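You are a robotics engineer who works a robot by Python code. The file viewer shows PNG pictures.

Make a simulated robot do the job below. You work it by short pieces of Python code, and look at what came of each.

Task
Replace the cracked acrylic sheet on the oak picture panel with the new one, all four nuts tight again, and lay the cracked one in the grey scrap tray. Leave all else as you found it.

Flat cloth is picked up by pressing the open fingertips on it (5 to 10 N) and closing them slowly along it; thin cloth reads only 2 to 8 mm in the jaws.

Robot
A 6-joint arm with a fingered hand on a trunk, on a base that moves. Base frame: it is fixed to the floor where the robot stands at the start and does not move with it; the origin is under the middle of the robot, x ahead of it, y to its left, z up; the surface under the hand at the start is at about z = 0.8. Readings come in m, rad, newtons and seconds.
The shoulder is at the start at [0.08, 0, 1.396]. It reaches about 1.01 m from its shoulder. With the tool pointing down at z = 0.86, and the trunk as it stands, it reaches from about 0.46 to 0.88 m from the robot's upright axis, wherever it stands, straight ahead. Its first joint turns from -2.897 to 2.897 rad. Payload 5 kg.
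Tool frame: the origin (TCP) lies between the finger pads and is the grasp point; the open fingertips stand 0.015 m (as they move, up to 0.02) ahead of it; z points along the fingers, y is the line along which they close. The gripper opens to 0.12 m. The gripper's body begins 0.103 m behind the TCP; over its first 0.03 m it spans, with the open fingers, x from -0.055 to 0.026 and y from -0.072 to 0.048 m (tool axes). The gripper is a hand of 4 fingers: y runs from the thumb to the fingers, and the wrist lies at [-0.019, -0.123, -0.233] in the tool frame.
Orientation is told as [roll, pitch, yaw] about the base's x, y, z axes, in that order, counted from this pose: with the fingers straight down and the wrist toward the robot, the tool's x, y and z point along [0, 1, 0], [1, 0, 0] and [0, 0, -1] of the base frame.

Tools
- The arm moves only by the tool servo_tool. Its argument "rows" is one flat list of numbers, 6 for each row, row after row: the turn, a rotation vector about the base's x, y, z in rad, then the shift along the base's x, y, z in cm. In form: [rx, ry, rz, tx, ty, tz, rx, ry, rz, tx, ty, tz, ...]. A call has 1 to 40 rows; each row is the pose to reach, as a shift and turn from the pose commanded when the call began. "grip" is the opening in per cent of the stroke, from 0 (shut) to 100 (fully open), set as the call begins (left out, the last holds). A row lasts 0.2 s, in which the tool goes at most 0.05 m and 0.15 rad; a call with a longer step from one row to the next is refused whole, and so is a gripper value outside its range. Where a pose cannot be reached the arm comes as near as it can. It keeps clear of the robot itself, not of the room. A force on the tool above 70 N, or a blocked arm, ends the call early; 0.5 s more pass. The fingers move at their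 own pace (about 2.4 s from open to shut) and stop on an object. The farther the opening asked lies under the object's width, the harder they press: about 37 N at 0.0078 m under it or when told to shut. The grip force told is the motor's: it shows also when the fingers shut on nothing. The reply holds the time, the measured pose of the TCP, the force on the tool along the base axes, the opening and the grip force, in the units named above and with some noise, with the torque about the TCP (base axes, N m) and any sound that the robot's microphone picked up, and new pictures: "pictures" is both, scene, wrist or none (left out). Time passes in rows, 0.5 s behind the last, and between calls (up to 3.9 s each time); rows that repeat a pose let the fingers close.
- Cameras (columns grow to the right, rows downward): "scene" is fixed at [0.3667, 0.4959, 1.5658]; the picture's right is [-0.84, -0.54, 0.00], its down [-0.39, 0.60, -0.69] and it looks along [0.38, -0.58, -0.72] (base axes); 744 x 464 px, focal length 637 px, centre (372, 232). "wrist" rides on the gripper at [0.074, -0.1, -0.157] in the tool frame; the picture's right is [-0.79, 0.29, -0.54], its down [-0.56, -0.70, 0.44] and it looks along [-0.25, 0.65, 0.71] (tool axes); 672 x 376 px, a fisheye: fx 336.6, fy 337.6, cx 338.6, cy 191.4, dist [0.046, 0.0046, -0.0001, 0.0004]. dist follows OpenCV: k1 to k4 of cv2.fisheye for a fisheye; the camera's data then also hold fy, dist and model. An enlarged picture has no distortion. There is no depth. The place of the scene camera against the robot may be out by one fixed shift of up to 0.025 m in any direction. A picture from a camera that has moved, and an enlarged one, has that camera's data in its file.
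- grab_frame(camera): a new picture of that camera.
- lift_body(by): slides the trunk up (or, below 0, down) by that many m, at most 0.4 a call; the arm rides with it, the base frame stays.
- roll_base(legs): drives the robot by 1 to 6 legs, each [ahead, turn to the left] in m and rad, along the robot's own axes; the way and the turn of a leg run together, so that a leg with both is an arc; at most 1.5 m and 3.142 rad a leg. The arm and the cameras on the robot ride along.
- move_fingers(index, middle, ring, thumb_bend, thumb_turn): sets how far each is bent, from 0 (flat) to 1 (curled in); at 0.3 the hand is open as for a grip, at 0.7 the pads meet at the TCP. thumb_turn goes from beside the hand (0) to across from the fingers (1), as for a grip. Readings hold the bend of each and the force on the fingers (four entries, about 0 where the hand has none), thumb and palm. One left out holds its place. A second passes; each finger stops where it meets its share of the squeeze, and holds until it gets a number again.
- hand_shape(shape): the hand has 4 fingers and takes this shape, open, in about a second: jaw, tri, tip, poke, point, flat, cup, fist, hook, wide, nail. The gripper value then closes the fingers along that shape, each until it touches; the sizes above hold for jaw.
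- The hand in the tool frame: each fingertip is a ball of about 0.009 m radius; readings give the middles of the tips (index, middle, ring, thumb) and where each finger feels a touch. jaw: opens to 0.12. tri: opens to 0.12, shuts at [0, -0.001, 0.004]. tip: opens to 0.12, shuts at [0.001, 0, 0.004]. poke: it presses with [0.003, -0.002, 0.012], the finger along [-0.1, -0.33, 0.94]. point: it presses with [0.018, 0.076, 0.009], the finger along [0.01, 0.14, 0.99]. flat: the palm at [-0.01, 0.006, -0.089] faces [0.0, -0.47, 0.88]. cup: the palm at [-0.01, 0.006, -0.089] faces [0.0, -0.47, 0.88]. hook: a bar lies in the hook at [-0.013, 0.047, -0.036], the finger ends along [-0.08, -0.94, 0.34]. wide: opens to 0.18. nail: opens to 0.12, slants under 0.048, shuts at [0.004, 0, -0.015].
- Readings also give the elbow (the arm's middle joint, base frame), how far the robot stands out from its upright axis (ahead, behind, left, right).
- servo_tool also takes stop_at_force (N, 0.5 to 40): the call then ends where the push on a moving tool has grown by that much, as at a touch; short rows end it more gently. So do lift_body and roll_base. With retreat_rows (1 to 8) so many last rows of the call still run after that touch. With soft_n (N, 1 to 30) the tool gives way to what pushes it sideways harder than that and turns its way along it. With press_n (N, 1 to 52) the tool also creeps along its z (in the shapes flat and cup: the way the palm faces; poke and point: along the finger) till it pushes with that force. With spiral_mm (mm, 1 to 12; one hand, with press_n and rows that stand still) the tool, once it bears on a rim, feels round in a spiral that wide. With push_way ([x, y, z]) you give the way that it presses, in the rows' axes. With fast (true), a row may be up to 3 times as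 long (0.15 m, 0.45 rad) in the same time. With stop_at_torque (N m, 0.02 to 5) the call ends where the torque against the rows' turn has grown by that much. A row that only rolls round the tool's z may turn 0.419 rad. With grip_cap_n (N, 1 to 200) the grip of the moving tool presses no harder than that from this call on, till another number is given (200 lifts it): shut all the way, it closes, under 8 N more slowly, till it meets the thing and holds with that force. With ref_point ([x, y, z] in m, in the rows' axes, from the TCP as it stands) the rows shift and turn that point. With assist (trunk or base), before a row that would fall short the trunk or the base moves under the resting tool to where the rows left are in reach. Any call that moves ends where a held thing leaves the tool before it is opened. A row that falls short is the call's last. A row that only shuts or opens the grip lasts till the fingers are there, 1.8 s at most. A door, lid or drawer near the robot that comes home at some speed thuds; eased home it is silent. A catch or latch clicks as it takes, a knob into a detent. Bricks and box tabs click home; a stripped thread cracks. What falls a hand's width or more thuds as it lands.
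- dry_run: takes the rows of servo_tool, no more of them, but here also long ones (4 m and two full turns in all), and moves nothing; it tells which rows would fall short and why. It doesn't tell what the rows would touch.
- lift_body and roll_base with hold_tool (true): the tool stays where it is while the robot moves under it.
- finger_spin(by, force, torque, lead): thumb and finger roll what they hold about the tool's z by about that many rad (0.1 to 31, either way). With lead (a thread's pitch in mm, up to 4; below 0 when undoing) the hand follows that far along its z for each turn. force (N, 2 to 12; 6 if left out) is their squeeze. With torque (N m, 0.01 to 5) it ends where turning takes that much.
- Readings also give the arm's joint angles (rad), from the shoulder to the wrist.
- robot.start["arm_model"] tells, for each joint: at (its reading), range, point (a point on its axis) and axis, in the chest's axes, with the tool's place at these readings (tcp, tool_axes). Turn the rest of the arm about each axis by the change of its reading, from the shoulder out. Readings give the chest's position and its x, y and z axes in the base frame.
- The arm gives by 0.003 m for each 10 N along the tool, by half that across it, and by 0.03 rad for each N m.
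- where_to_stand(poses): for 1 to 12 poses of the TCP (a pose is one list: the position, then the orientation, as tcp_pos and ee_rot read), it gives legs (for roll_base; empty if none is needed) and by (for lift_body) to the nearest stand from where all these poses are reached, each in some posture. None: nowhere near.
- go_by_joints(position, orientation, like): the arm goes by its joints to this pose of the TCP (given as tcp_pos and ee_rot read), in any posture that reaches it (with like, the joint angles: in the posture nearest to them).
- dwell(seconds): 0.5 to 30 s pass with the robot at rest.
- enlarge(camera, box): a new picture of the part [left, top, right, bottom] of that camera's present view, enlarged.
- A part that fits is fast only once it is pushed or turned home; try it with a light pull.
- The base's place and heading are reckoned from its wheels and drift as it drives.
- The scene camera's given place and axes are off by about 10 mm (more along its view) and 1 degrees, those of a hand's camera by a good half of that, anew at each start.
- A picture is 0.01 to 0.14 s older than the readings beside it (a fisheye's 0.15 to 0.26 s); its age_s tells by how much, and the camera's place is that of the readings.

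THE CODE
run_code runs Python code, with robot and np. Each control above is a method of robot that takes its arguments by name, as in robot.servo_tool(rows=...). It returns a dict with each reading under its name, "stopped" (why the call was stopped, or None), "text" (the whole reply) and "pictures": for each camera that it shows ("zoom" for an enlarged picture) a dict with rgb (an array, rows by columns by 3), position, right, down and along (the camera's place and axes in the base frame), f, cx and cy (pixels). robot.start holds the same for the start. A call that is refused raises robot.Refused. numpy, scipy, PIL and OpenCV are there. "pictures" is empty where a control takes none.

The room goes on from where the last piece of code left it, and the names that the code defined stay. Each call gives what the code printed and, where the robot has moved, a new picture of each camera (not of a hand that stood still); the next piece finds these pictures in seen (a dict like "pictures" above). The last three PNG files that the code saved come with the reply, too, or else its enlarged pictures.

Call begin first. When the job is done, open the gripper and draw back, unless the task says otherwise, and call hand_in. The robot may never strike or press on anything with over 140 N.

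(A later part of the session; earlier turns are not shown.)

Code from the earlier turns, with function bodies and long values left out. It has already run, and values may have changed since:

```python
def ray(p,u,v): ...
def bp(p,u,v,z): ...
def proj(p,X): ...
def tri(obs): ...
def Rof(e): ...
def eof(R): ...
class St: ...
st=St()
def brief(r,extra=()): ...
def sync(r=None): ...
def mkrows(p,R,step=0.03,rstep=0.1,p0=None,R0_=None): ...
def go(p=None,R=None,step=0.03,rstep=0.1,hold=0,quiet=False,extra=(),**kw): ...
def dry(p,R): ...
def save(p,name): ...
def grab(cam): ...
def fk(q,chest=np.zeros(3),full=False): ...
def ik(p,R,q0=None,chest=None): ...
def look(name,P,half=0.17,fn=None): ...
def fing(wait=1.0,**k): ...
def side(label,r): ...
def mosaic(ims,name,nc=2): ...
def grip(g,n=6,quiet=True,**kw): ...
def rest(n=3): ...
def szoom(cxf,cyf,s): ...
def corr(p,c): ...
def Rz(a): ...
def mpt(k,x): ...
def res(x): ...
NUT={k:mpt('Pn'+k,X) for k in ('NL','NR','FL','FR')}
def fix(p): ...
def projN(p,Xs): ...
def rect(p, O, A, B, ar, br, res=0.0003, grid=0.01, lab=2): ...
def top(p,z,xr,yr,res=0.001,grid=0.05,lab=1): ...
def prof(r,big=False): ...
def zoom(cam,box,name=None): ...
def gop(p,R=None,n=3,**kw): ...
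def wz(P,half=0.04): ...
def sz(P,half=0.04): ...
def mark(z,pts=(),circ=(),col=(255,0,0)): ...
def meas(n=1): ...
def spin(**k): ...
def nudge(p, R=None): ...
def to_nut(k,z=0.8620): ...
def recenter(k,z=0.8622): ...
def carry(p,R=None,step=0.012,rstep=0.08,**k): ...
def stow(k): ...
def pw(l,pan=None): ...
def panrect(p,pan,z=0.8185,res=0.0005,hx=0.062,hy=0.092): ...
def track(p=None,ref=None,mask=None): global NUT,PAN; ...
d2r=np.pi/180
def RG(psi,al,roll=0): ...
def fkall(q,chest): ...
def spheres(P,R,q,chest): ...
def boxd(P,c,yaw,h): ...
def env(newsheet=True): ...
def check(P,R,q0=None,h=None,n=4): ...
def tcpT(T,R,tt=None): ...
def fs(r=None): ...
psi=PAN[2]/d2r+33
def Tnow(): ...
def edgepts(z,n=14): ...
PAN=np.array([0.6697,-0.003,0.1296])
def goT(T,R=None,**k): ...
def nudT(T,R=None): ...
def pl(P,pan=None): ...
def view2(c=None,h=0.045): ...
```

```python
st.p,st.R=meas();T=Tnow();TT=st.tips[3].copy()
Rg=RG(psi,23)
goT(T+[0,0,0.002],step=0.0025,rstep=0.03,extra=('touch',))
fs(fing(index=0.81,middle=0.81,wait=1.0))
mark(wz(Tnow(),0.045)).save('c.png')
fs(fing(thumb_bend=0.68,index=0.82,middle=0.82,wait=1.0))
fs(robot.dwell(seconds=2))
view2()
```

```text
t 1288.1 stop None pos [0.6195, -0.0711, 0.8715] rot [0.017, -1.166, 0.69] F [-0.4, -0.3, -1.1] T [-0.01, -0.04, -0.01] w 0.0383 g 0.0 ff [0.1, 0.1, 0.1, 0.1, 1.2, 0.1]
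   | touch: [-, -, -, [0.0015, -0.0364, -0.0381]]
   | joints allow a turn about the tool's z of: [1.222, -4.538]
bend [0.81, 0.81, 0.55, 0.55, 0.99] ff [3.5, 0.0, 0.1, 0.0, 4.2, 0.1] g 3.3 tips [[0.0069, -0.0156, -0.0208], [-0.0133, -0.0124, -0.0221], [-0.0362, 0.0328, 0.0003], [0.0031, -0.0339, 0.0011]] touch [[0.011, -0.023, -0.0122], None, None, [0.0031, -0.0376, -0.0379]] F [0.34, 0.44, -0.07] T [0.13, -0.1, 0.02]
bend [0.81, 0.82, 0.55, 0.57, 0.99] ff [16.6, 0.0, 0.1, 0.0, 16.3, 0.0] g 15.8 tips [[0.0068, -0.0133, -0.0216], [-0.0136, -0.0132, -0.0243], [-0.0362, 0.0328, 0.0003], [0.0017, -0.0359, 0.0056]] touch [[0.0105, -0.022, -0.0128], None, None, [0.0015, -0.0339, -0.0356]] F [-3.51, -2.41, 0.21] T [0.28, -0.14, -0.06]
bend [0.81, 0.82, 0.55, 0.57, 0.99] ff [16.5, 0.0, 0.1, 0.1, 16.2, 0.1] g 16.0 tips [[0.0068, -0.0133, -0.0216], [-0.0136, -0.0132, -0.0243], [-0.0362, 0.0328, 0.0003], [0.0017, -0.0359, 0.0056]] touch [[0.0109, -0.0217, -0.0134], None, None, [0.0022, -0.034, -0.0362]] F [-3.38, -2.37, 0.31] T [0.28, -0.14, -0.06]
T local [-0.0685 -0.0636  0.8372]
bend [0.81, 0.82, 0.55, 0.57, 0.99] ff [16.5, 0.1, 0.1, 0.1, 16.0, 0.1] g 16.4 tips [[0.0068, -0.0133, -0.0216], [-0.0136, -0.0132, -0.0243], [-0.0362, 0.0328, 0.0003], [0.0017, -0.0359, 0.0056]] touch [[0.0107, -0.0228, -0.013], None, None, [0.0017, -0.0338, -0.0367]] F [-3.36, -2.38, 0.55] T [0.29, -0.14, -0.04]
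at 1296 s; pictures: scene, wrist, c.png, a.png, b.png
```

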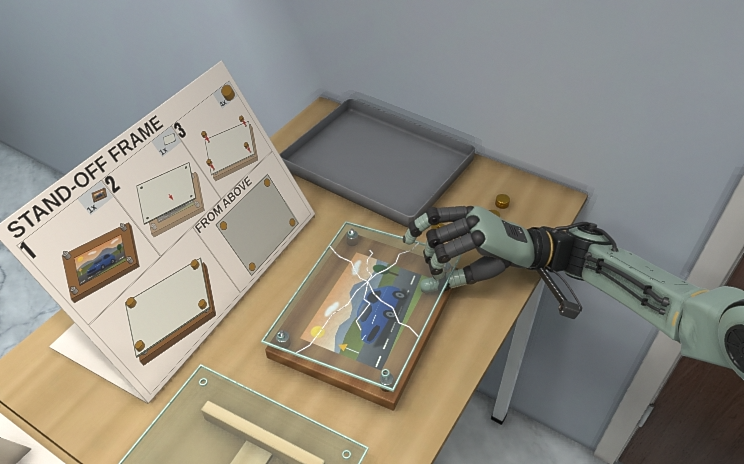

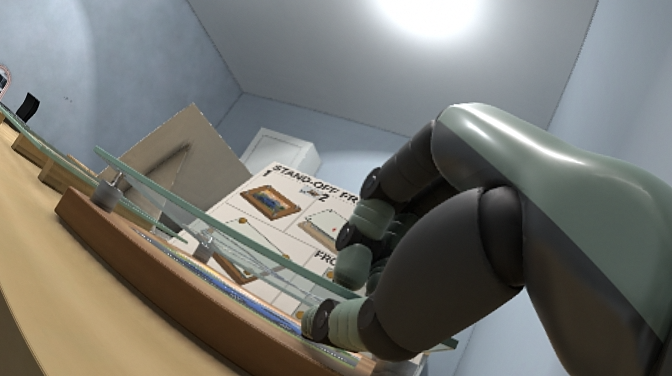

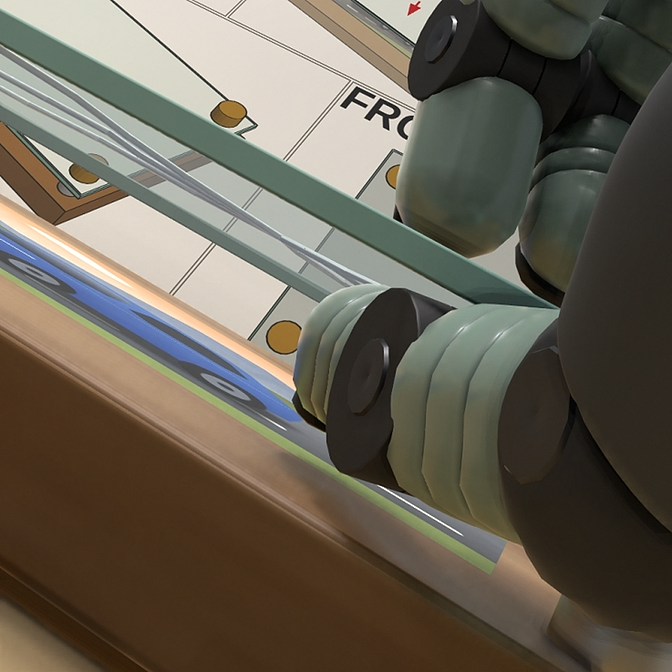

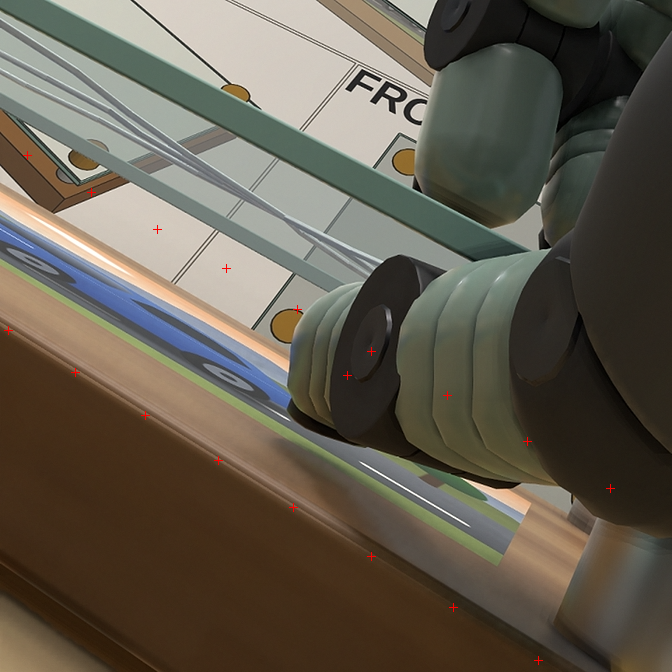

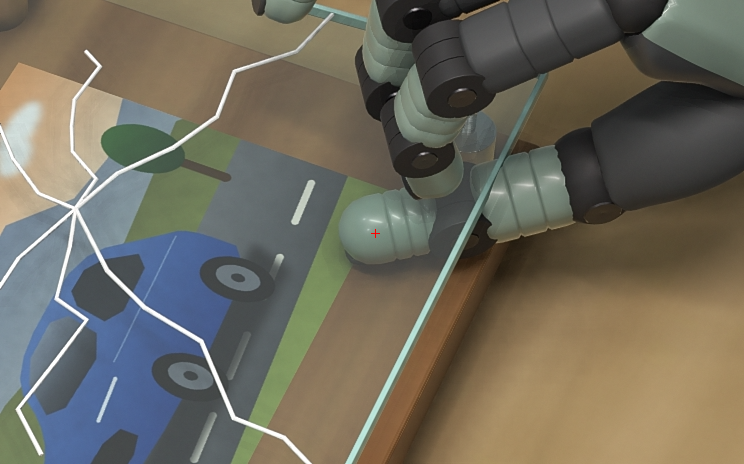

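```python
fs(fing(thumb_bend=0.5,wait=1.0))
T=Tnow();st.p,st.R=st.mP,st.mR;TT=st.tips[3].copy();print(pl(T))
Rg=RG(psi,19,10);T2=np.r_[T[:2],0.850];check(tcpT(T2,Rg),Rg)
goT(np.r_[T[:2],0.846],RG(psi,23,0),step=0.0025,stop_at_force=5,quiet=True)
goT(T2,step=0.0025,rstep=0.03,stop_at_force=5,extra=('touch',))
mark(wz(Tnow(),0.045)).save('c.png');fs()
fs(fing(index=0.85,middle=0.86,wait=1.0))
view2()
```

```text
bend [0.83, 0.82, 0.55, 0.51, 1.0] ff [4.7, 0.1, 0.0, 0.1, 11.3, 0.1] g 8.3 tips [[0.0051, -0.0172, -0.0267], [-0.0136, -0.0132, -0.0243], [-0.0362, 0.0328, 0.0003], [-0.0086, -0.0419, 0.0041]] touch [[0.0092, -0.0261, -0.0202], None, None, [-0.0057, -0.0379, -0.04]] F [-1.61, 1.18, 3.98] T [0.01, -0.1, 0.02]
[-0.065  -0.0743  0.8332]
q [ 0.63  0.25  0.    0.91 -1.17  1.44  1.28] err 0.0000 margin 0.56 [(9, 'thIP', 'postNR'), (15, 'j5b', 'table'), (21, 'thMCP', 'postNR'), (28, 'j6', 'table')]
t 1299.6 stop stopped in row 4: the held thing left the tool; the commanded pose is now the measured one pos [0.6204, -0.0688, 0.8777] rot [0.017, -1.165, 0.691] F [1.5, -0.1, 1.0] T [0.01, -0.04, 0.0] w 0.0252 g 1.4 ff [0.0, 0.0, 0.1, 0.1, 3.0, 0.0]
   | touch: [-, -, -, [0.01, -0.0523, 0.0144]]
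   | joints allow a turn about the tool's z of: [1.396, -4.712]
   | stopped in row 4: the held thing left the tool; the commanded pose is now the measured one
t 1301.7 stop None pos [0.6203, -0.0796, 0.8922] rot [0.492, -1.199, 0.246] F [-1.1, 0.3, -1.1] T [0.05, -0.02, -0.01] w 0.0303 g 1.0 ff [0.0, 0.1, 0.0, 0.1, 1.1, 0.0]
   | touch: [-, -, -, [0.0033, -0.0454, -0.0299]]
   | joints allow a turn about the tool's z of: [1.222, -4.887]
bend [0.82, 0.82, 0.55, 0.43, 1.0] ff [0.0, 0.0, 0.0, 0.1, 1.0, 0.1] g 0.5 tips [[0.0066, -0.0157, -0.0213], [-0.0136, -0.0132, -0.0243], [-0.0362, 0.0328, 0.0003], [0.0115, -0.0556, 0.0015]] touch [None, None, None, [0.0031, -0.0476, -0.0297]] F [-0.82, 0.14, -1.08] T [0.03, -0.06, 0.0]
bend [0.85, 0.86, 0.55, 0.07, 0.98] ff [0.0, 0.1, 0.0, 0.1, 1.1, 0.0] g 0.7 tips [[0.0063, -0.0186, -0.0307], [-0.0122, -0.0158, -0.0343], [-0.0362, 0.0328, 0.0003], [0.0149, -0.0613, -0.009]] touch [None, None, None, [0.0158, -0.0538, -0.0117]] F [0.34, 0.79, -1.23] T [0.0, -0.09, -0.03]
T local [-0.0999 -0.0688  0.8422]
bend [0.85, 0.86, 0.55, 0.0, 1.0] ff [0.1, 0.0, 0.0, 0.0, 1.3, 0.0] g 0.8 tips [[0.0063, -0.0186, -0.0307], [-0.0122, -0.0158, -0.0343], [-0.0362, 0.0328, 0.0003], [0.0142, -0.0608, -0.0148]] touch [None, None, None, [0.0145, -0.0526, -0.0173]] F [0.56, 0.4, -0.94] T [0.02, -0.05, -0.04]
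at 1306 s; pictures: scene, wrist, c.png, a.png, b.png
```

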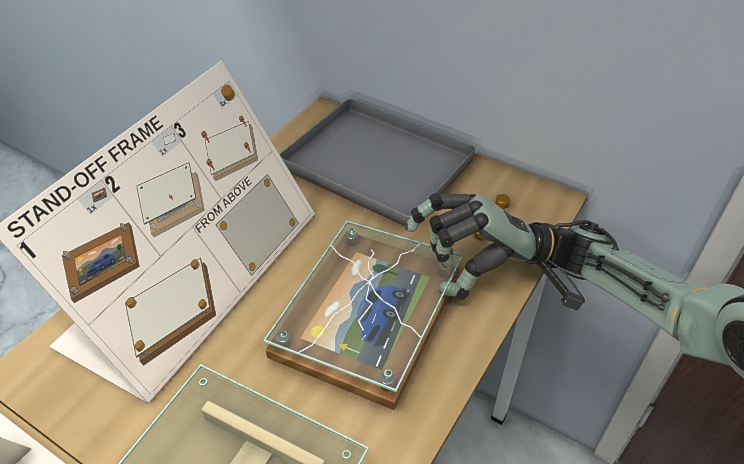

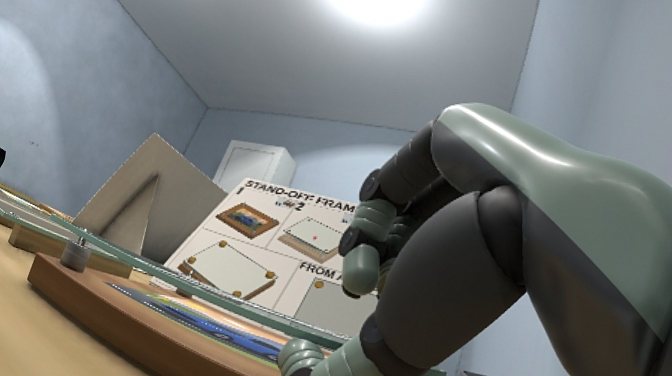

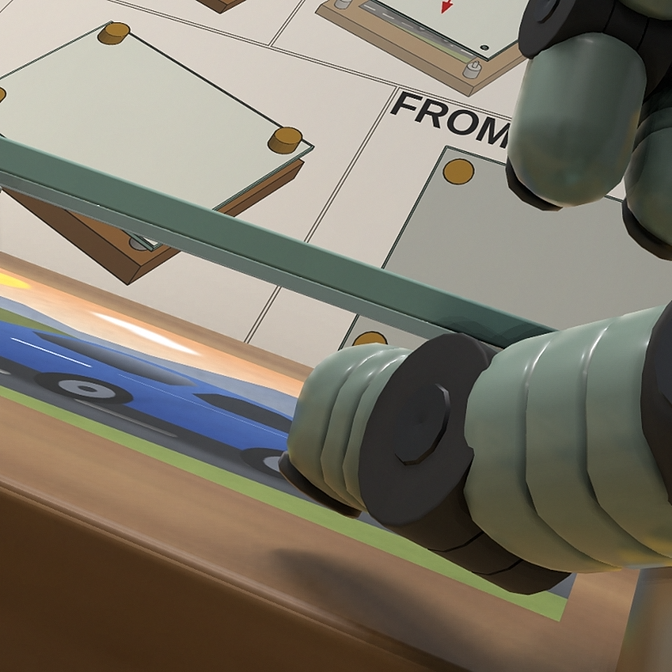

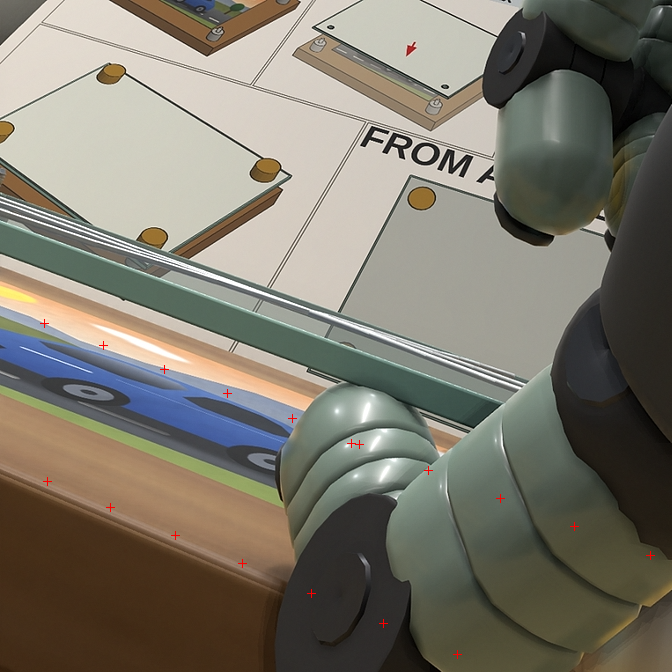

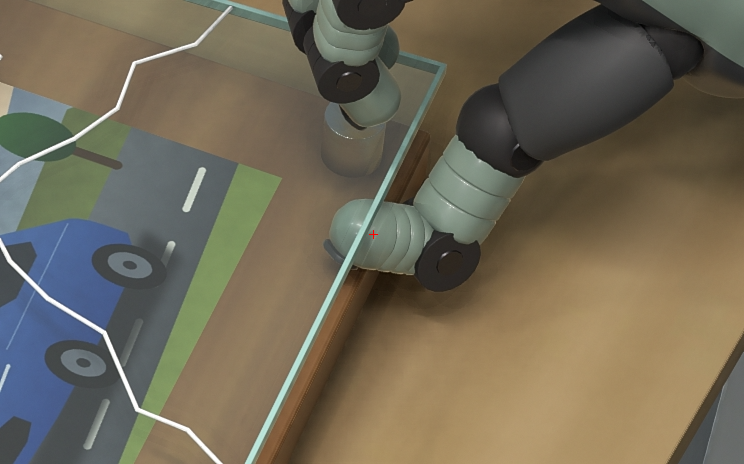

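```python
T=Tnow();fs();st.p,st.R=st.mP,st.mR;print(pl(T))
go(st.p+Rz(PAN[2])@[-0.003,0,-0.006],step=0.002,stop_at_force=4,quiet=True)
go(st.p+Rz(PAN[2])@[-0.02,-0.005,0],step=0.003,quiet=True)
go(st.p+Rz(PAN[2])@[-0.035,-0.01,0.02],step=0.008)
r=robot.hand_shape(shape='jaw');st.last=r;fs()
r=grip(42,12);fs(r)
track();mark(sz(pw([0,0,0.83]),0.14),[NUT[k]-[0,0,0.006] for k in NUT]).save('a.png')
```

```text
bend [0.85, 0.86, 0.55, 0.0, 1.0] ff [0.1, 0.0, 0.0, 0.0, 1.2, 0.0] g 0.8 tips [[0.0063, -0.0186, -0.0307], [-0.0122, -0.0158, -0.0343], [-0.0362, 0.0328, 0.0003], [0.0137, -0.0603, -0.0153]] touch [None, None, None, [0.0141, -0.0511, -0.0169]] F [0.42, 0.67, -1.59] T [0.03, -0.09, -0.07]
[-0.1    -0.0695  0.8428]
t 1310.6 stop None pos [0.564, -0.1022, 0.9055] rot [0.486, -1.198, 0.253] F [-0.7, -0.7, 0.5] T [-0.01, 0.04, 0.0] w 0.0301 g 0.1 ff [0.1, 0.0, 0.1, 0.0, 0.0, 0.1]
   | joints allow a turn about the tool's z of: [1.222, -1.047]
bend [0.36, 0.37, 0.36, 0.35, 0.98] ff [0.0, 0.1, 0.0, 0.0, 0.1, 0.0] g 0.0 tips [[0.0083, 0.0595, 0.0053], [-0.0135, 0.0575, 0.0049], [-0.0364, 0.0595, 0.0013], [0.0002, -0.0603, 0.0039]] touch None F [0.1, -0.7, -0.9] T [0.0, 0.02, -0.01]
bend [0.53, 0.53, 0.53, 0.53, 1.0] ff [0.0, 0.0, 0.0, 0.0, 0.0, 0.0] g 0.1 tips [[0.0082, 0.0347, 0.0051], [-0.0144, 0.0343, 0.0047], [-0.0364, 0.0343, 0.0015], [-0.0004, -0.0344, 0.0026]] touch None F [0.12, 0.02, 0.02] T [0.0, 0.01, -0.01]
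panel [ 0.6705 -0.0037  0.1374] moved [ 0.0008 -0.0006  0.0078] cc 0.9850129134314554
at 1315 s; pictures: scene, wrist, a.png
```

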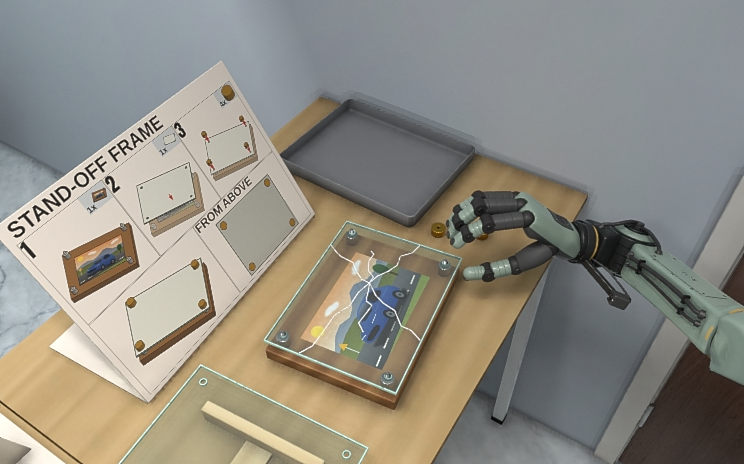

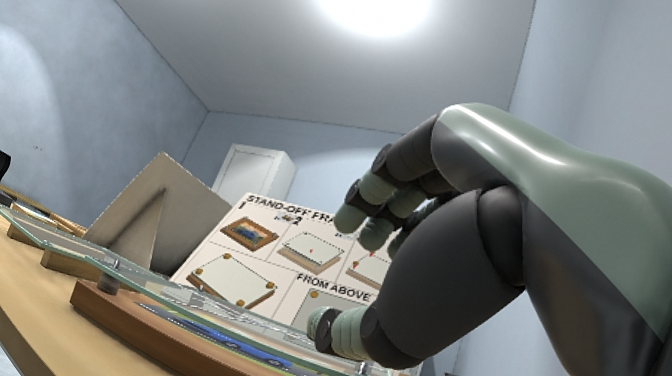

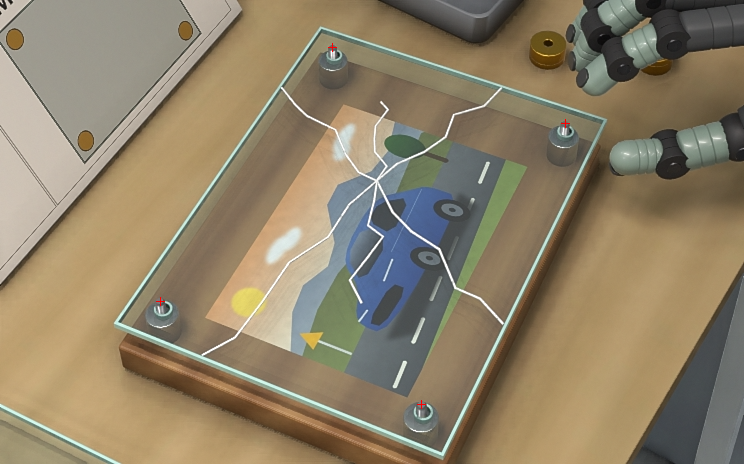

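```python
st.p,st.R=meas();TT=np.array([0,-0.0345,0.0035])
psi=PAN[2]/d2r+33;Rg=RG(psi,24,8)
goT(pw([-0.128,-0.04,0.842]),step=0.008,rstep=0.05,quiet=True)
goT(pw([-0.114,-0.04,0.8355]),step=0.003,stop_at_force=3,quiet=True)
nudT(pw([-0.113,-0.04,0.8352]));print(pl(Tnow()))
for l in ([-0.107,-0.049,0.8352],[-0.101,-0.060,0.8395],[-0.094,-0.069,0.8415]):
    r=goT(pw(l),step=0.0025,stop_at_force=4,quiet=True);print(pl(Tnow()));fs()
    if r['stopped']:break
view2()
```

```text
[-0.113  -0.0429  0.8371]
[-0.1082 -0.0496  0.8344]
bend [0.53, 0.53, 0.53, 0.53, 1.0] ff [0.0, 0.0, 0.0, 0.0, 0.4, 0.0] g 0.0 tips [[0.0082, 0.0347, 0.0051], [-0.0144, 0.0343, 0.0047], [-0.0364, 0.0343, 0.0015], [0.0001, -0.035, 0.0038]] touch [None, None, None, [-0.0029, -0.0272, 0.0061]] F [-0.22, 0.23, -0.19] T [0.02, 0.0, 0.0]
t 1324.9 stop stopped in row 5: the force on the tool changed by as much as was asked; the commanded pose now lies on the row's line, as far along as the tool got pos [0.5852, -0.0694, 0.8712] rot [0.333, -1.122, 0.414] F [-2.5, 0.8, -2.0] T [0.05, 0.09, -0.04] w 0.0501 g 0.0 ff [0.0, 0.1, 0.0, 0.0, 3.5, 0.0]
   | touch: [-, -, -, [-0.002, -0.0281, 0.0057]]
   | joints allow a turn about the tool's z of: [1.222, -4.887]
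   | stopped in row 5: the force on the tool changed by as much as was asked; the commanded pose now lies on the row's line, as far along as the tool got
[-0.1058 -0.0566  0.839 ]
bend [0.53, 0.53, 0.53, 0.53, 1.0] ff [0.1, 0.0, 0.0, 0.0, 3.0, 0.0] g 0.0 tips [[0.0082, 0.0347, 0.0051], [-0.0144, 0.0343, 0.0047], [-0.0364, 0.0343, 0.0015], [-0.0005, -0.0344, 0.0025]] touch [None, None, None, [-0.002, -0.0266, 0.004]] F [-3.21, 0.96, -2.35] T [0.02, 0.04, -0.02]
T local [-0.1056 -0.0564  0.839 ]
bend [0.53, 0.53, 0.53, 0.52, 1.0] ff [0.1, 0.0, 0.0, 0.0, 2.7, 0.1] g 0.1 tips [[0.0082, 0.0347, 0.0051], [-0.0144, 0.0343, 0.0047], [-0.0364, 0.0343, 0.0015], [-0.0005, -0.0344, 0.0025]] touch [None, None, None, [-0.0023, -0.0267, 0.0036]] F [-2.64, 1.02, -2.02] T [0.02, 0.03, -0.05]
at 1326 s; pictures: scene, wrist, a.png, b.png
```

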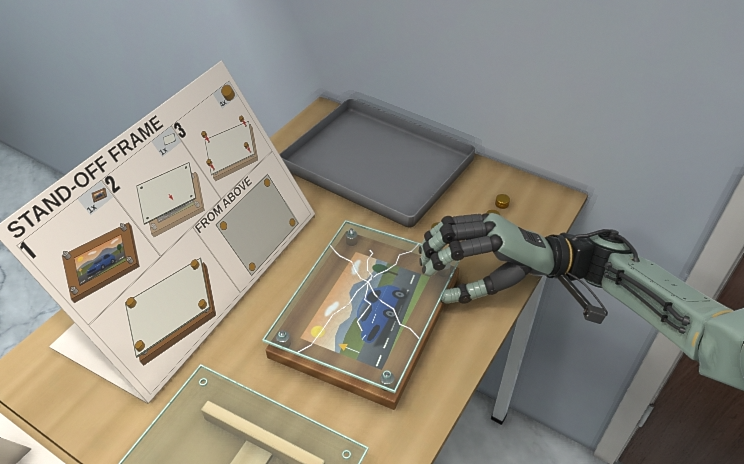

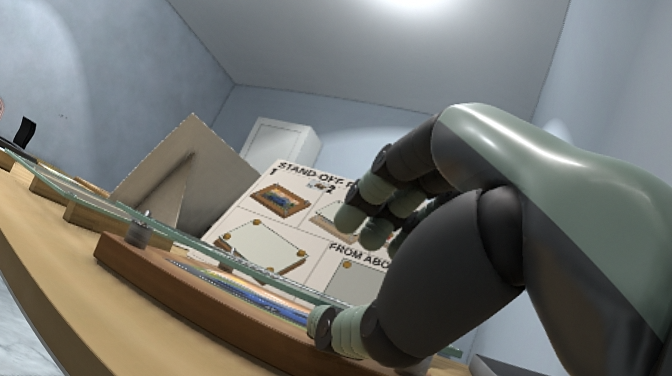

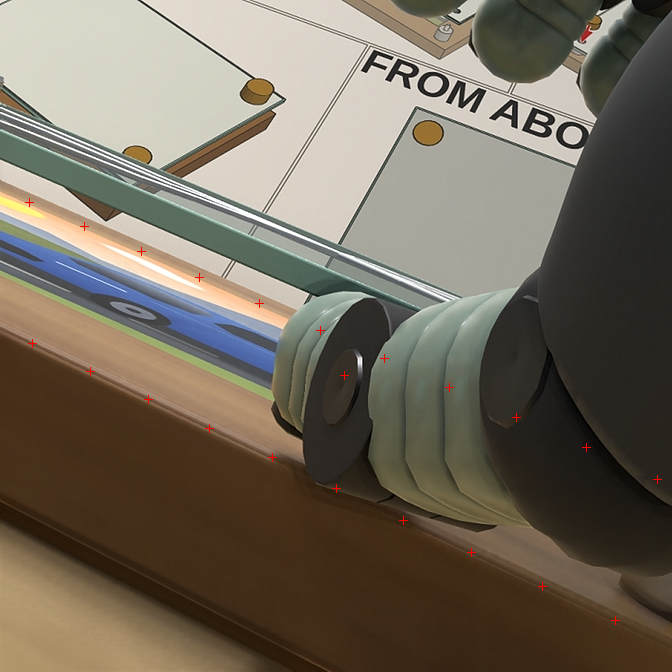

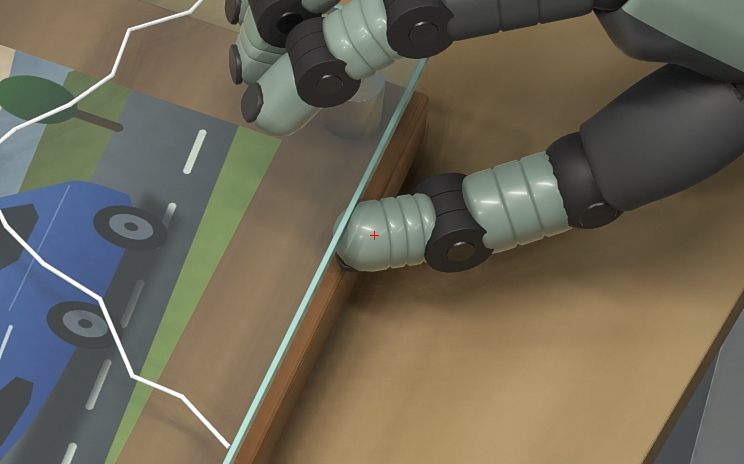

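```python
st.p,st.R=meas()
for l in ([-0.103,-0.066,0.8365],[-0.099,-0.074,0.8365]):
    r=goT(pw(l),step=0.0025,stop_at_force=3.5,quiet=True);print(pl(Tnow()));fs()
    if r['stopped']:break
view2()
```

```text
[-0.1017 -0.0675  0.8372]
bend [0.53, 0.53, 0.53, 0.52, 1.0] ff [0.0, 0.0, 0.0, 0.0, 1.1, 0.0] g 0.0 tips [[0.0082, 0.0347, 0.0051], [-0.0144, 0.0343, 0.0047], [-0.0364, 0.0343, 0.0015], [-0.0002, -0.034, 0.0026]] touch [None, None, None, [0.0009, -0.0263, -0.0006]] F [-0.19, 0.5, -1.3] T [0.04, 0.01, -0.02]
[-0.0987 -0.0743  0.8357]
bend [0.53, 0.53, 0.53, 0.54, 1.0] ff [0.0, 0.1, 0.0, 0.0, 1.2, 0.0] g 0.0 tips [[0.0082, 0.0347, 0.0051], [-0.0144, 0.0343, 0.0047], [-0.0364, 0.0343, 0.0015], [-0.0001, -0.0353, 0.0041]] touch [None, None, None, [0.0009, -0.0282, -0.0013]] F [-0.52, 0.52, -1.23] T [-0.01, 0.02, -0.05]
T local [-0.0987 -0.0741  0.8356]
bend [0.53, 0.53, 0.53, 0.54, 1.0] ff [0.0, 0.0, 0.0, 0.0, 1.2, 0.1] g 0.0 tips [[0.0082, 0.0347, 0.0051], [-0.0144, 0.0343, 0.0047], [-0.0364, 0.0343, 0.0015], [-0.0001, -0.0353, 0.0041]] touch [None, None, None, [-0.0003, -0.0281, -0.0018]] F [-1.07, 0.13, -1.3] T [0.01, 0.01, 0.01]
at 1331 s; pictures: scene, wrist, a.png, b.png
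```

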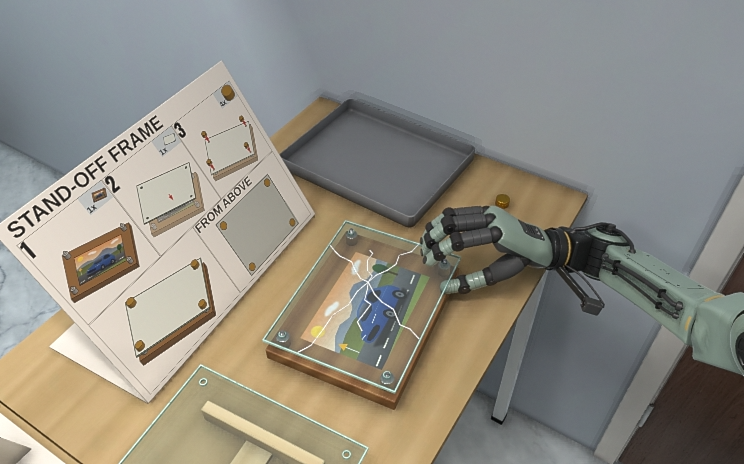

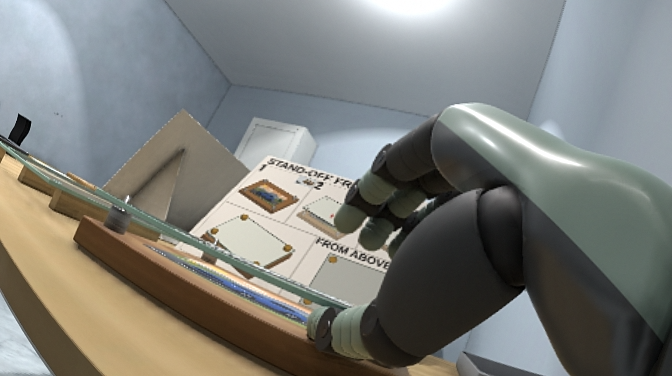

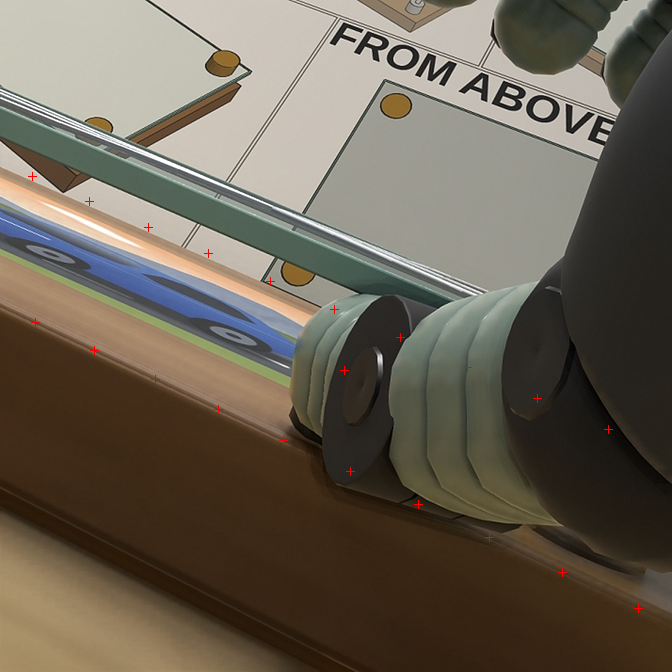

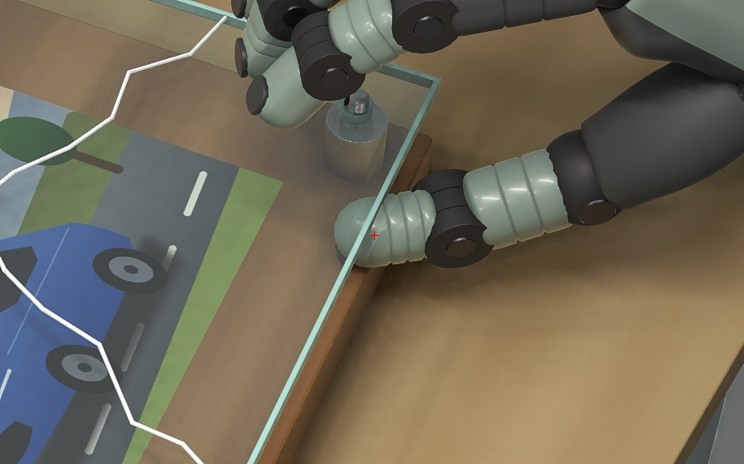

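```python
st.p,st.R=meas();TT=np.array([0,-0.035,0.0035])
for l in ([-0.090,-0.072,0.839],[-0.078,-0.067,0.840]):
    r=goT(pw(l),step=0.0025,stop_at_force=4,quiet=True);print(pl(Tnow()));fs()
    if r['stopped']:break
if not r['stopped']:
    Rg=RG(psi,21,15);check(tcpT(pw([-0.066,-0.062,0.866]),Rg),Rg)
    r=goT(pw([-0.066,-0.062,0.866]),step=0.0025,rstep=0.03,stop_at_force=5)
view2()
```

```text
[-0.0891 -0.0729  0.8391]
bend [0.53, 0.53, 0.53, 0.54, 1.0] ff [0.1, 0.1, 0.0, 0.0, 1.3, 0.0] g 0.1 tips [[0.0082, 0.0347, 0.0051], [-0.0144, 0.0343, 0.0047], [-0.0364, 0.0343, 0.0015], [-0.0006, -0.0347, 0.0039]] touch [None, None, None, [0.0017, -0.0291, -0.0077]] F [-0.39, -0.29, -1.48] T [0.02, 0.0, 0.0]
[-0.0796 -0.0697  0.8393]
bend [0.53, 0.53, 0.53, 0.53, 1.0] ff [0.0, 0.0, 0.1, 0.1, 2.5, 0.0] g 0.0 tips [[0.0082, 0.0347, 0.0051], [-0.0144, 0.0343, 0.0047], [-0.0364, 0.0343, 0.0015], [-0.0004, -0.0358, 0.0029]] touch [None, None, None, [0.0003, -0.0349, -0.0265]] F [-2.08, -0.76, -1.84] T [-0.01, 0.0, -0.02]
q [ 0.61  0.23  0.    0.99 -1.2   1.38  1.41] err 0.0000 margin 0.63 [(19, 'thIP', 'postNR'), (21, 'j5b', 'table'), (25, 'thMCP', 'postNR'), (37, 'thIP', 'panel')]
t 1338.6 stop None pos [0.6276, -0.0747, 0.8978] rot [0.634, -1.124, 0.127] F [-1.6, -1.3, -1.6] T [-0.02, -0.02, 0.0] w 0.0502 g 0.1 ff [0.1, 0.0, 0.1, 0.0, 1.3, 0.0]
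   | touch: [-, -, -, [0.0013, -0.0273, 0.0023]]
   | joints allow a turn about the tool's z of: [1.047, -4.887]
T local [-0.0652 -0.0621  0.8647]
bend [0.53, 0.53, 0.53, 0.53, 1.0] ff [0.0, 0.0, 0.0, 0.0, 1.4, 0.0] g 0.1 tips [[0.0082, 0.0347, 0.0051], [-0.0144, 0.0343, 0.0047], [-0.0364, 0.0343, 0.0015], [0.0002, -0.035, 0.0032]] touch [None, None, None, [0.0012, -0.0266, 0.0025]] F [-0.85, -0.6, -1.19] T [-0.03, -0.02, 0.02]
at 1339 s; pictures: scene, wrist, a.png, b.png
```

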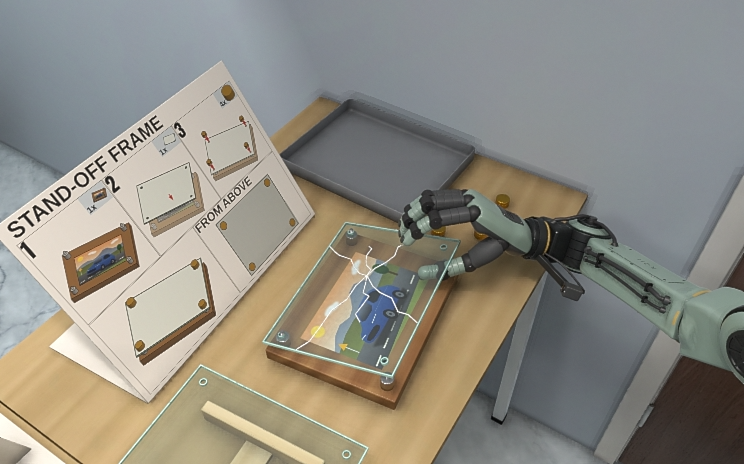

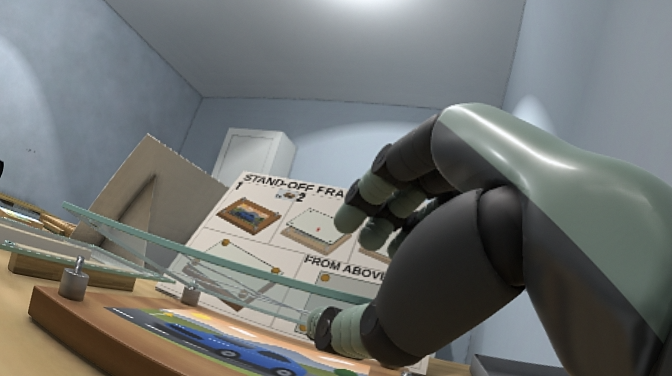

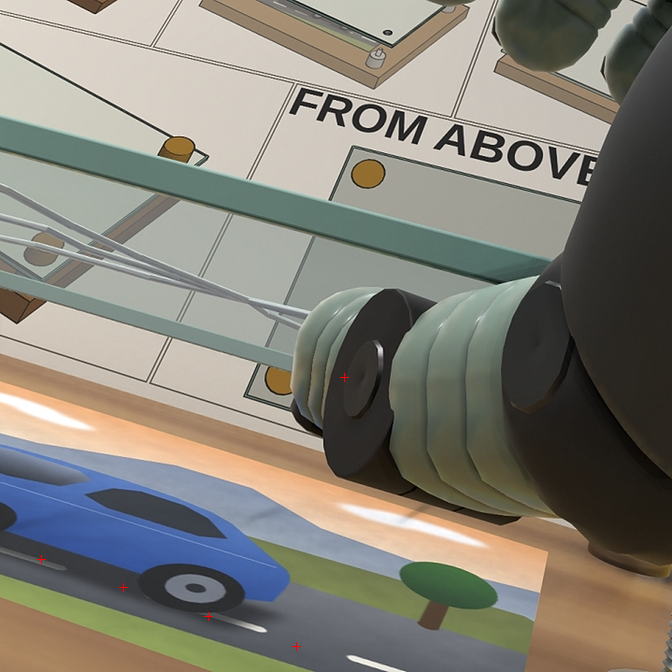

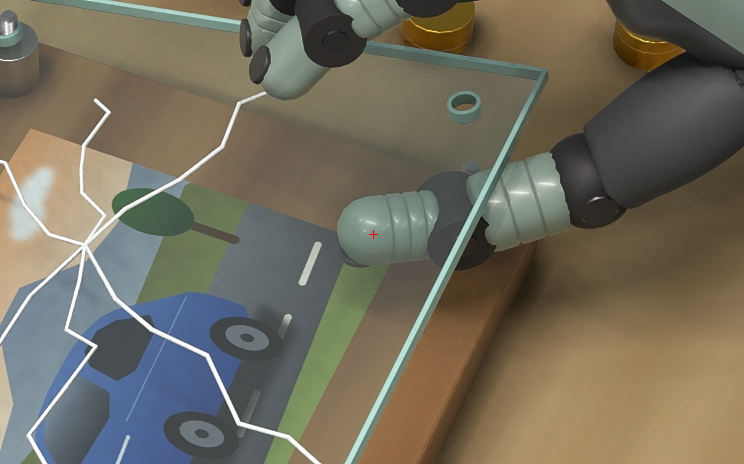

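```python
fs(fing(index=0.845,middle=0.855,wait=0.5))
for i in range(2): fs(robot.dwell(seconds=0.7))
view2()
```

```text
bend [0.83, 0.86, 0.53, 0.57, 1.0] ff [0.0, 0.1, 0.0, 0.0, 1.7, 0.0] g 0.5 tips [[0.0075, -0.0173, -0.024], [-0.0121, -0.0159, -0.036], [-0.0364, 0.0343, 0.0015], [0.0002, -0.035, 0.0032]] touch [None, None, None, [0.0012, -0.0273, 0.0008]] F [-0.26, 0.03, -0.03] T [-0.01, 0.0, -0.02]
bend [0.84, 0.85, 0.53, 0.58, 1.0] ff [0.0, 0.0, 0.0, 0.0, 1.4, 0.0] g 0.3 tips [[0.0073, -0.0177, -0.0289], [-0.0119, -0.0152, -0.0314], [-0.0364, 0.0343, 0.0015], [0.0002, -0.035, 0.0032]] touch [None, None, None, [0.0002, -0.0271, 0.0004]] F [-0.6, -0.04, -0.97] T [-0.02, -0.01, 0.02]
bend [0.84, 0.85, 0.53, 0.58, 1.0] ff [0.1, 0.0, 0.1, 0.1, 1.4, 0.0] g 0.5 tips [[0.0073, -0.0177, -0.0289], [-0.0126, -0.0151, -0.0321], [-0.0364, 0.0343, 0.0015], [0.0002, -0.035, 0.0032]] touch [None, None, None, [0.0008, -0.0271, 0.0021]] F [-0.66, -0.23, -0.95] T [-0.02, -0.03, 0.0]
T local [-0.0651 -0.0622  0.8648]
bend [0.84, 0.85, 0.53, 0.58, 1.0] ff [0.0, 0.0, 0.1, 0.1, 1.4, 0.1] g 0.5 tips [[0.0073, -0.0177, -0.0289], [-0.0126, -0.0151, -0.0321], [-0.0364, 0.0343, 0.0015], [0.0002, -0.035, 0.0032]] touch [None, None, None, [0.001, -0.0273, 0.0005]] F [-0.68, 0.12, -1.43] T [0.0, -0.03, -0.04]
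at 1343 s; pictures: scene, wrist, a.png, b.png
```

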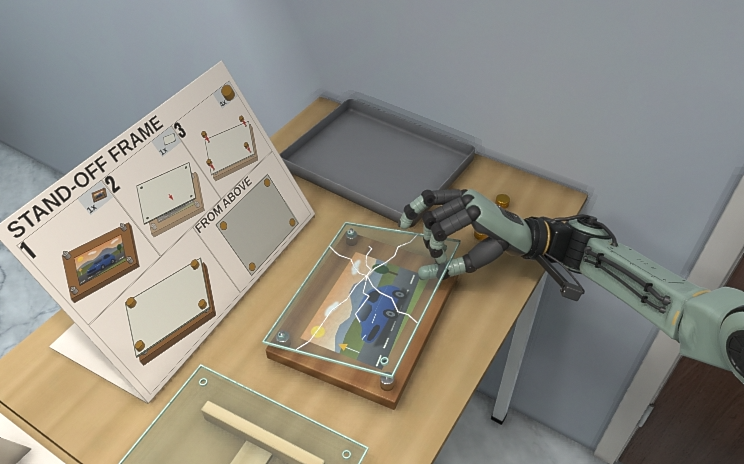

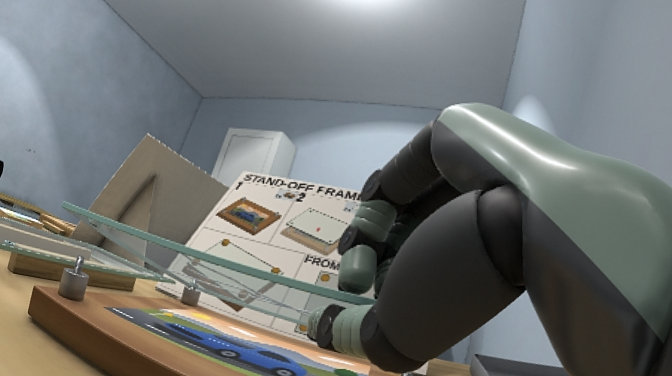

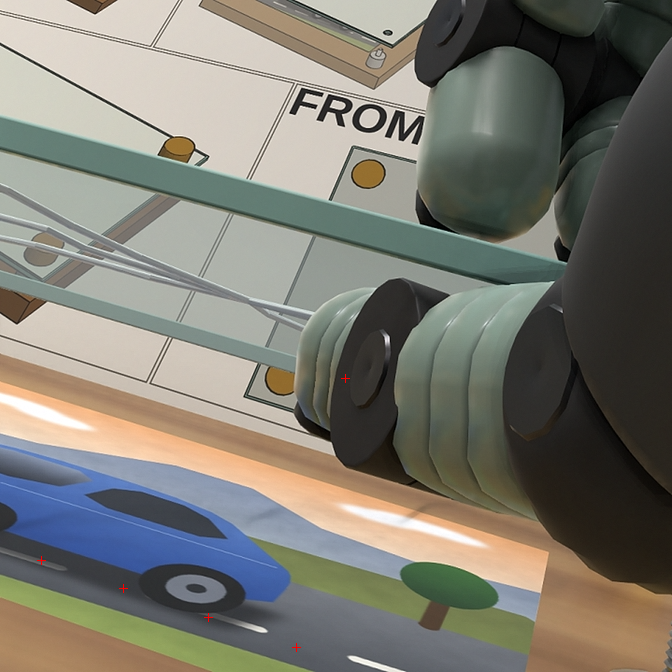

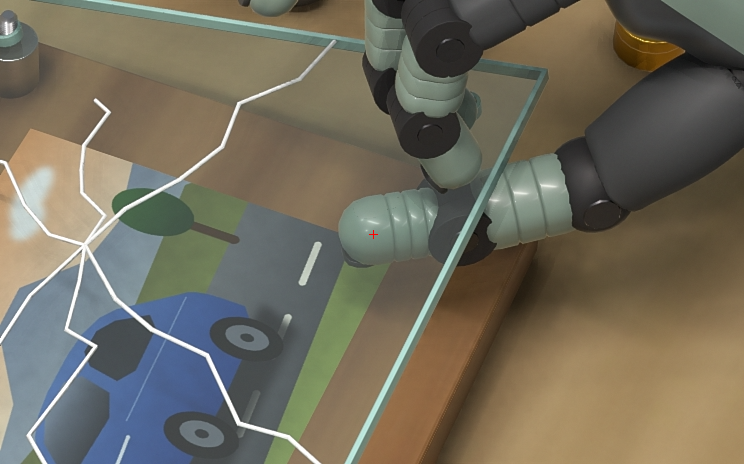

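```python
fs(fing(thumb_bend=0.65,wait=0))
for i in range(4): fs(robot.dwell(seconds=0.7))
view2()
```

```text
bend [0.84, 0.84, 0.53, 0.69, 1.0] ff [9.0, 12.9, 0.0, 0.1, 21.7, 0.0] g 22.0 tips [[0.0063, -0.0178, -0.0271], [-0.0117, -0.0141, -0.0303], [-0.0364, 0.0343, 0.0015], [0.0007, -0.035, 0.006]] touch [[0.0107, -0.0271, -0.0214], [-0.0169, -0.0255, -0.0289], None, [0.0034, -0.0323, -0.034]] F [-2.59, -1.58, -0.34] T [-0.09, -0.25, 0.09]
bend [0.84, 0.85, 0.53, 0.69, 1.0] ff [10.1, 13.6, 0.0, 0.1, 23.4, 0.1] g 23.7 tips [[0.006, -0.0175, -0.0282], [-0.0117, -0.0151, -0.0329], [-0.0364, 0.0343, 0.0015], [0.0008, -0.0344, 0.0058]] touch [[0.0085, -0.0263, -0.0235], [-0.0175, -0.0256, -0.031], None, [0.003, -0.033, -0.0346]] F [-2.22, -1.95, 0.96] T [-0.08, -0.23, 0.12]
bend [0.84, 0.85, 0.53, 0.69, 1.0] ff [10.2, 13.7, 0.0, 0.1, 23.5, 0.0] g 23.9 tips [[0.006, -0.0175, -0.0282], [-0.0117, -0.0151, -0.0329], [-0.0364, 0.0343, 0.0015], [0.0008, -0.0344, 0.0058]] touch [[0.0074, -0.0267, -0.023], [-0.0174, -0.0247, -0.0307], None, [0.0028, -0.0332, -0.0352]] F [-2.17, -1.48, 1.1] T [-0.07, -0.24, 0.1]
bend [0.84, 0.85, 0.53, 0.69, 1.0] ff [10.1, 13.6, 0.1, 0.0, 23.5, 0.1] g 23.9 tips [[0.006, -0.0175, -0.0282], [-0.0117, -0.0151, -0.0329], [-0.0364, 0.0343, 0.0015], [0.0008, -0.0344, 0.0058]] touch [[0.0084, -0.0263, -0.0229], [-0.0168, -0.0255, -0.0312], None, [0.0028, -0.0325, -0.035]] F [-2.18, -1.49, 0.84] T [-0.08, -0.19, 0.08]
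bend [0.84, 0.85, 0.53, 0.69, 1.0] ff [10.1, 13.6, 0.0, 0.1, 23.6, 0.0] g 23.6 tips [[0.006, -0.0175, -0.0282], [-0.0117, -0.0151, -0.0329], [-0.0364, 0.0343, 0.0015], [0.0008, -0.0344, 0.0058]] touch [[0.0077, -0.0268, -0.0236], [-0.0173, -0.0255, -0.0311], None, [0.0031, -0.0334, -0.0344]] F [-1.84, -2.09, 0.51] T [-0.08, -0.19, 0.1]
T local [-0.0643 -0.0607  0.8673]
bend [0.84, 0.85, 0.53, 0.69, 1.0] ff [10.1, 13.6, 0.1, 0.0, 23.5, 0.0] g 23.4 tips [[0.006, -0.0175, -0.0282], [-0.0117, -0.0151, -0.0329], [-0.0364, 0.0343, 0.0015], [0.0008, -0.0344, 0.0058]] touch [[0.0078, -0.0272, -0.0225], [-0.0168, -0.0249, -0.0306], None, [0.0031, -0.0329, -0.0349]] F [-2.36, -1.66, 0.84] T [-0.09, -0.2, 0.1]
at 1347 s; pictures: scene, wrist, a.png, b.png
```

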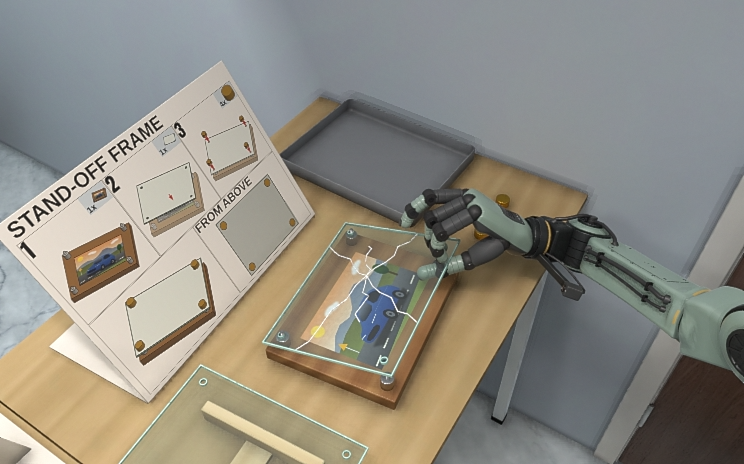

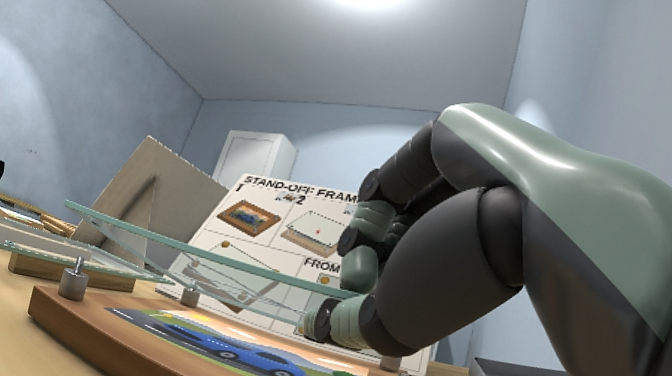

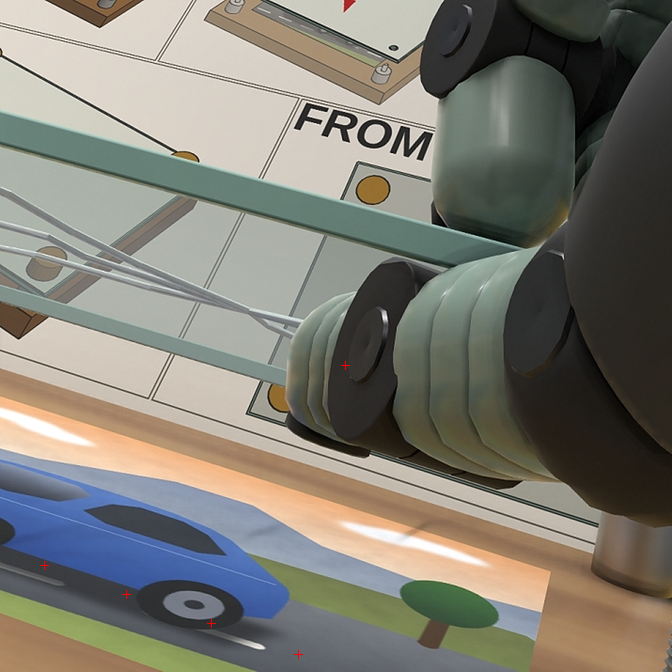

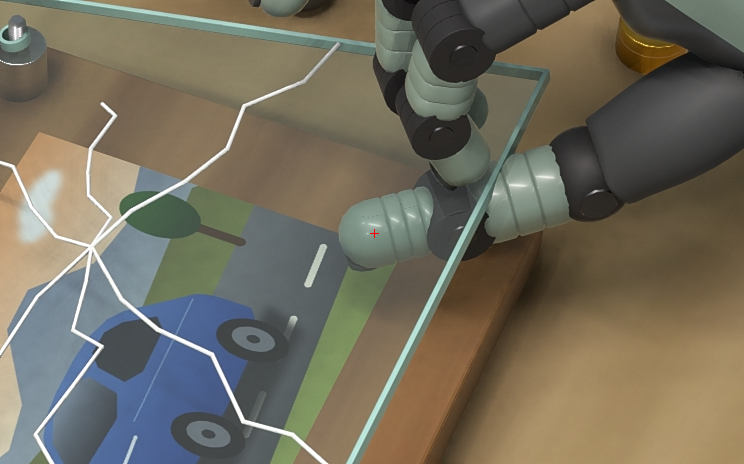

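```python
st.p,st.R=meas()
u=np.array([np.cos(psi*d2r),np.sin(psi*d2r),0])
for i in range(3):
    r=go(st.p+[0,0,0.008]-(0.0015*u if i==0 else 0),step=0.002,stop_at_force=6,quiet=True);meas();fs()
    if r['stopped']:break
view2(pw([0,0,0.85]),0.12)
```

```text
bend [0.84, 0.85, 0.53, 0.69, 1.0] ff [8.7, 12.1, 0.0, 0.0, 21.2, 0.0] g 21.1 tips [[0.006, -0.0175, -0.0282], [-0.0125, -0.0159, -0.0332], [-0.0364, 0.0343, 0.0015], [0.0008, -0.0344, 0.0058]] touch [[0.0097, -0.0279, -0.0229], [-0.018, -0.0257, -0.0314], None, [0.0029, -0.0331, -0.0338]] F [0.5, 0.12, -0.47] T [-0.08, -0.18, 0.07]
bend [0.84, 0.86, 0.53, 0.7, 1.0] ff [8.3, 11.3, 0.0, 0.0, 19.7, 0.0] g 19.4 tips [[0.0068, -0.0192, -0.0294], [-0.0119, -0.0164, -0.034], [-0.0364, 0.0343, 0.0015], [0.0011, -0.036, 0.007]] touch [[0.0102, -0.0285, -0.0229], [-0.0173, -0.0271, -0.032], None, [0.0027, -0.0318, -0.0313]] F [2.97, 0.37, -2.01] T [-0.11, -0.16, 0.1]
bend [0.84, 0.86, 0.53, 0.7, 1.0] ff [7.7, 8.9, 0.0, 0.1, 18.2, 0.0] g 17.3 tips [[0.0068, -0.0192, -0.0294], [-0.0123, -0.0168, -0.0335], [-0.0364, 0.0343, 0.0015], [0.0009, -0.0366, 0.0062]] touch [[0.0101, -0.028, -0.0231], [-0.0185, -0.0278, -0.0326], None, [0.0031, -0.0316, -0.0304]] F [3.71, 0.71, -2.93] T [-0.15, -0.1, 0.09]
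T local [-0.064  -0.0603  0.8857]
bend [0.84, 0.86, 0.53, 0.7, 1.0] ff [7.8, 8.8, 0.0, 0.0, 18.3, 0.0] g 17.9 tips [[0.0068, -0.0192, -0.0294], [-0.0123, -0.0168, -0.0335], [-0.0364, 0.0343, 0.0015], [0.0009, -0.0366, 0.0062]] touch [[0.0095, -0.0283, -0.0228], [-0.0175, -0.0264, -0.0323], None, [0.0023, -0.0321, -0.0301]] F [3.89, 0.67, -2.87] T [-0.12, -0.1, 0.08]
at 1355 s; pictures: scene, wrist, a.png, b.png
```

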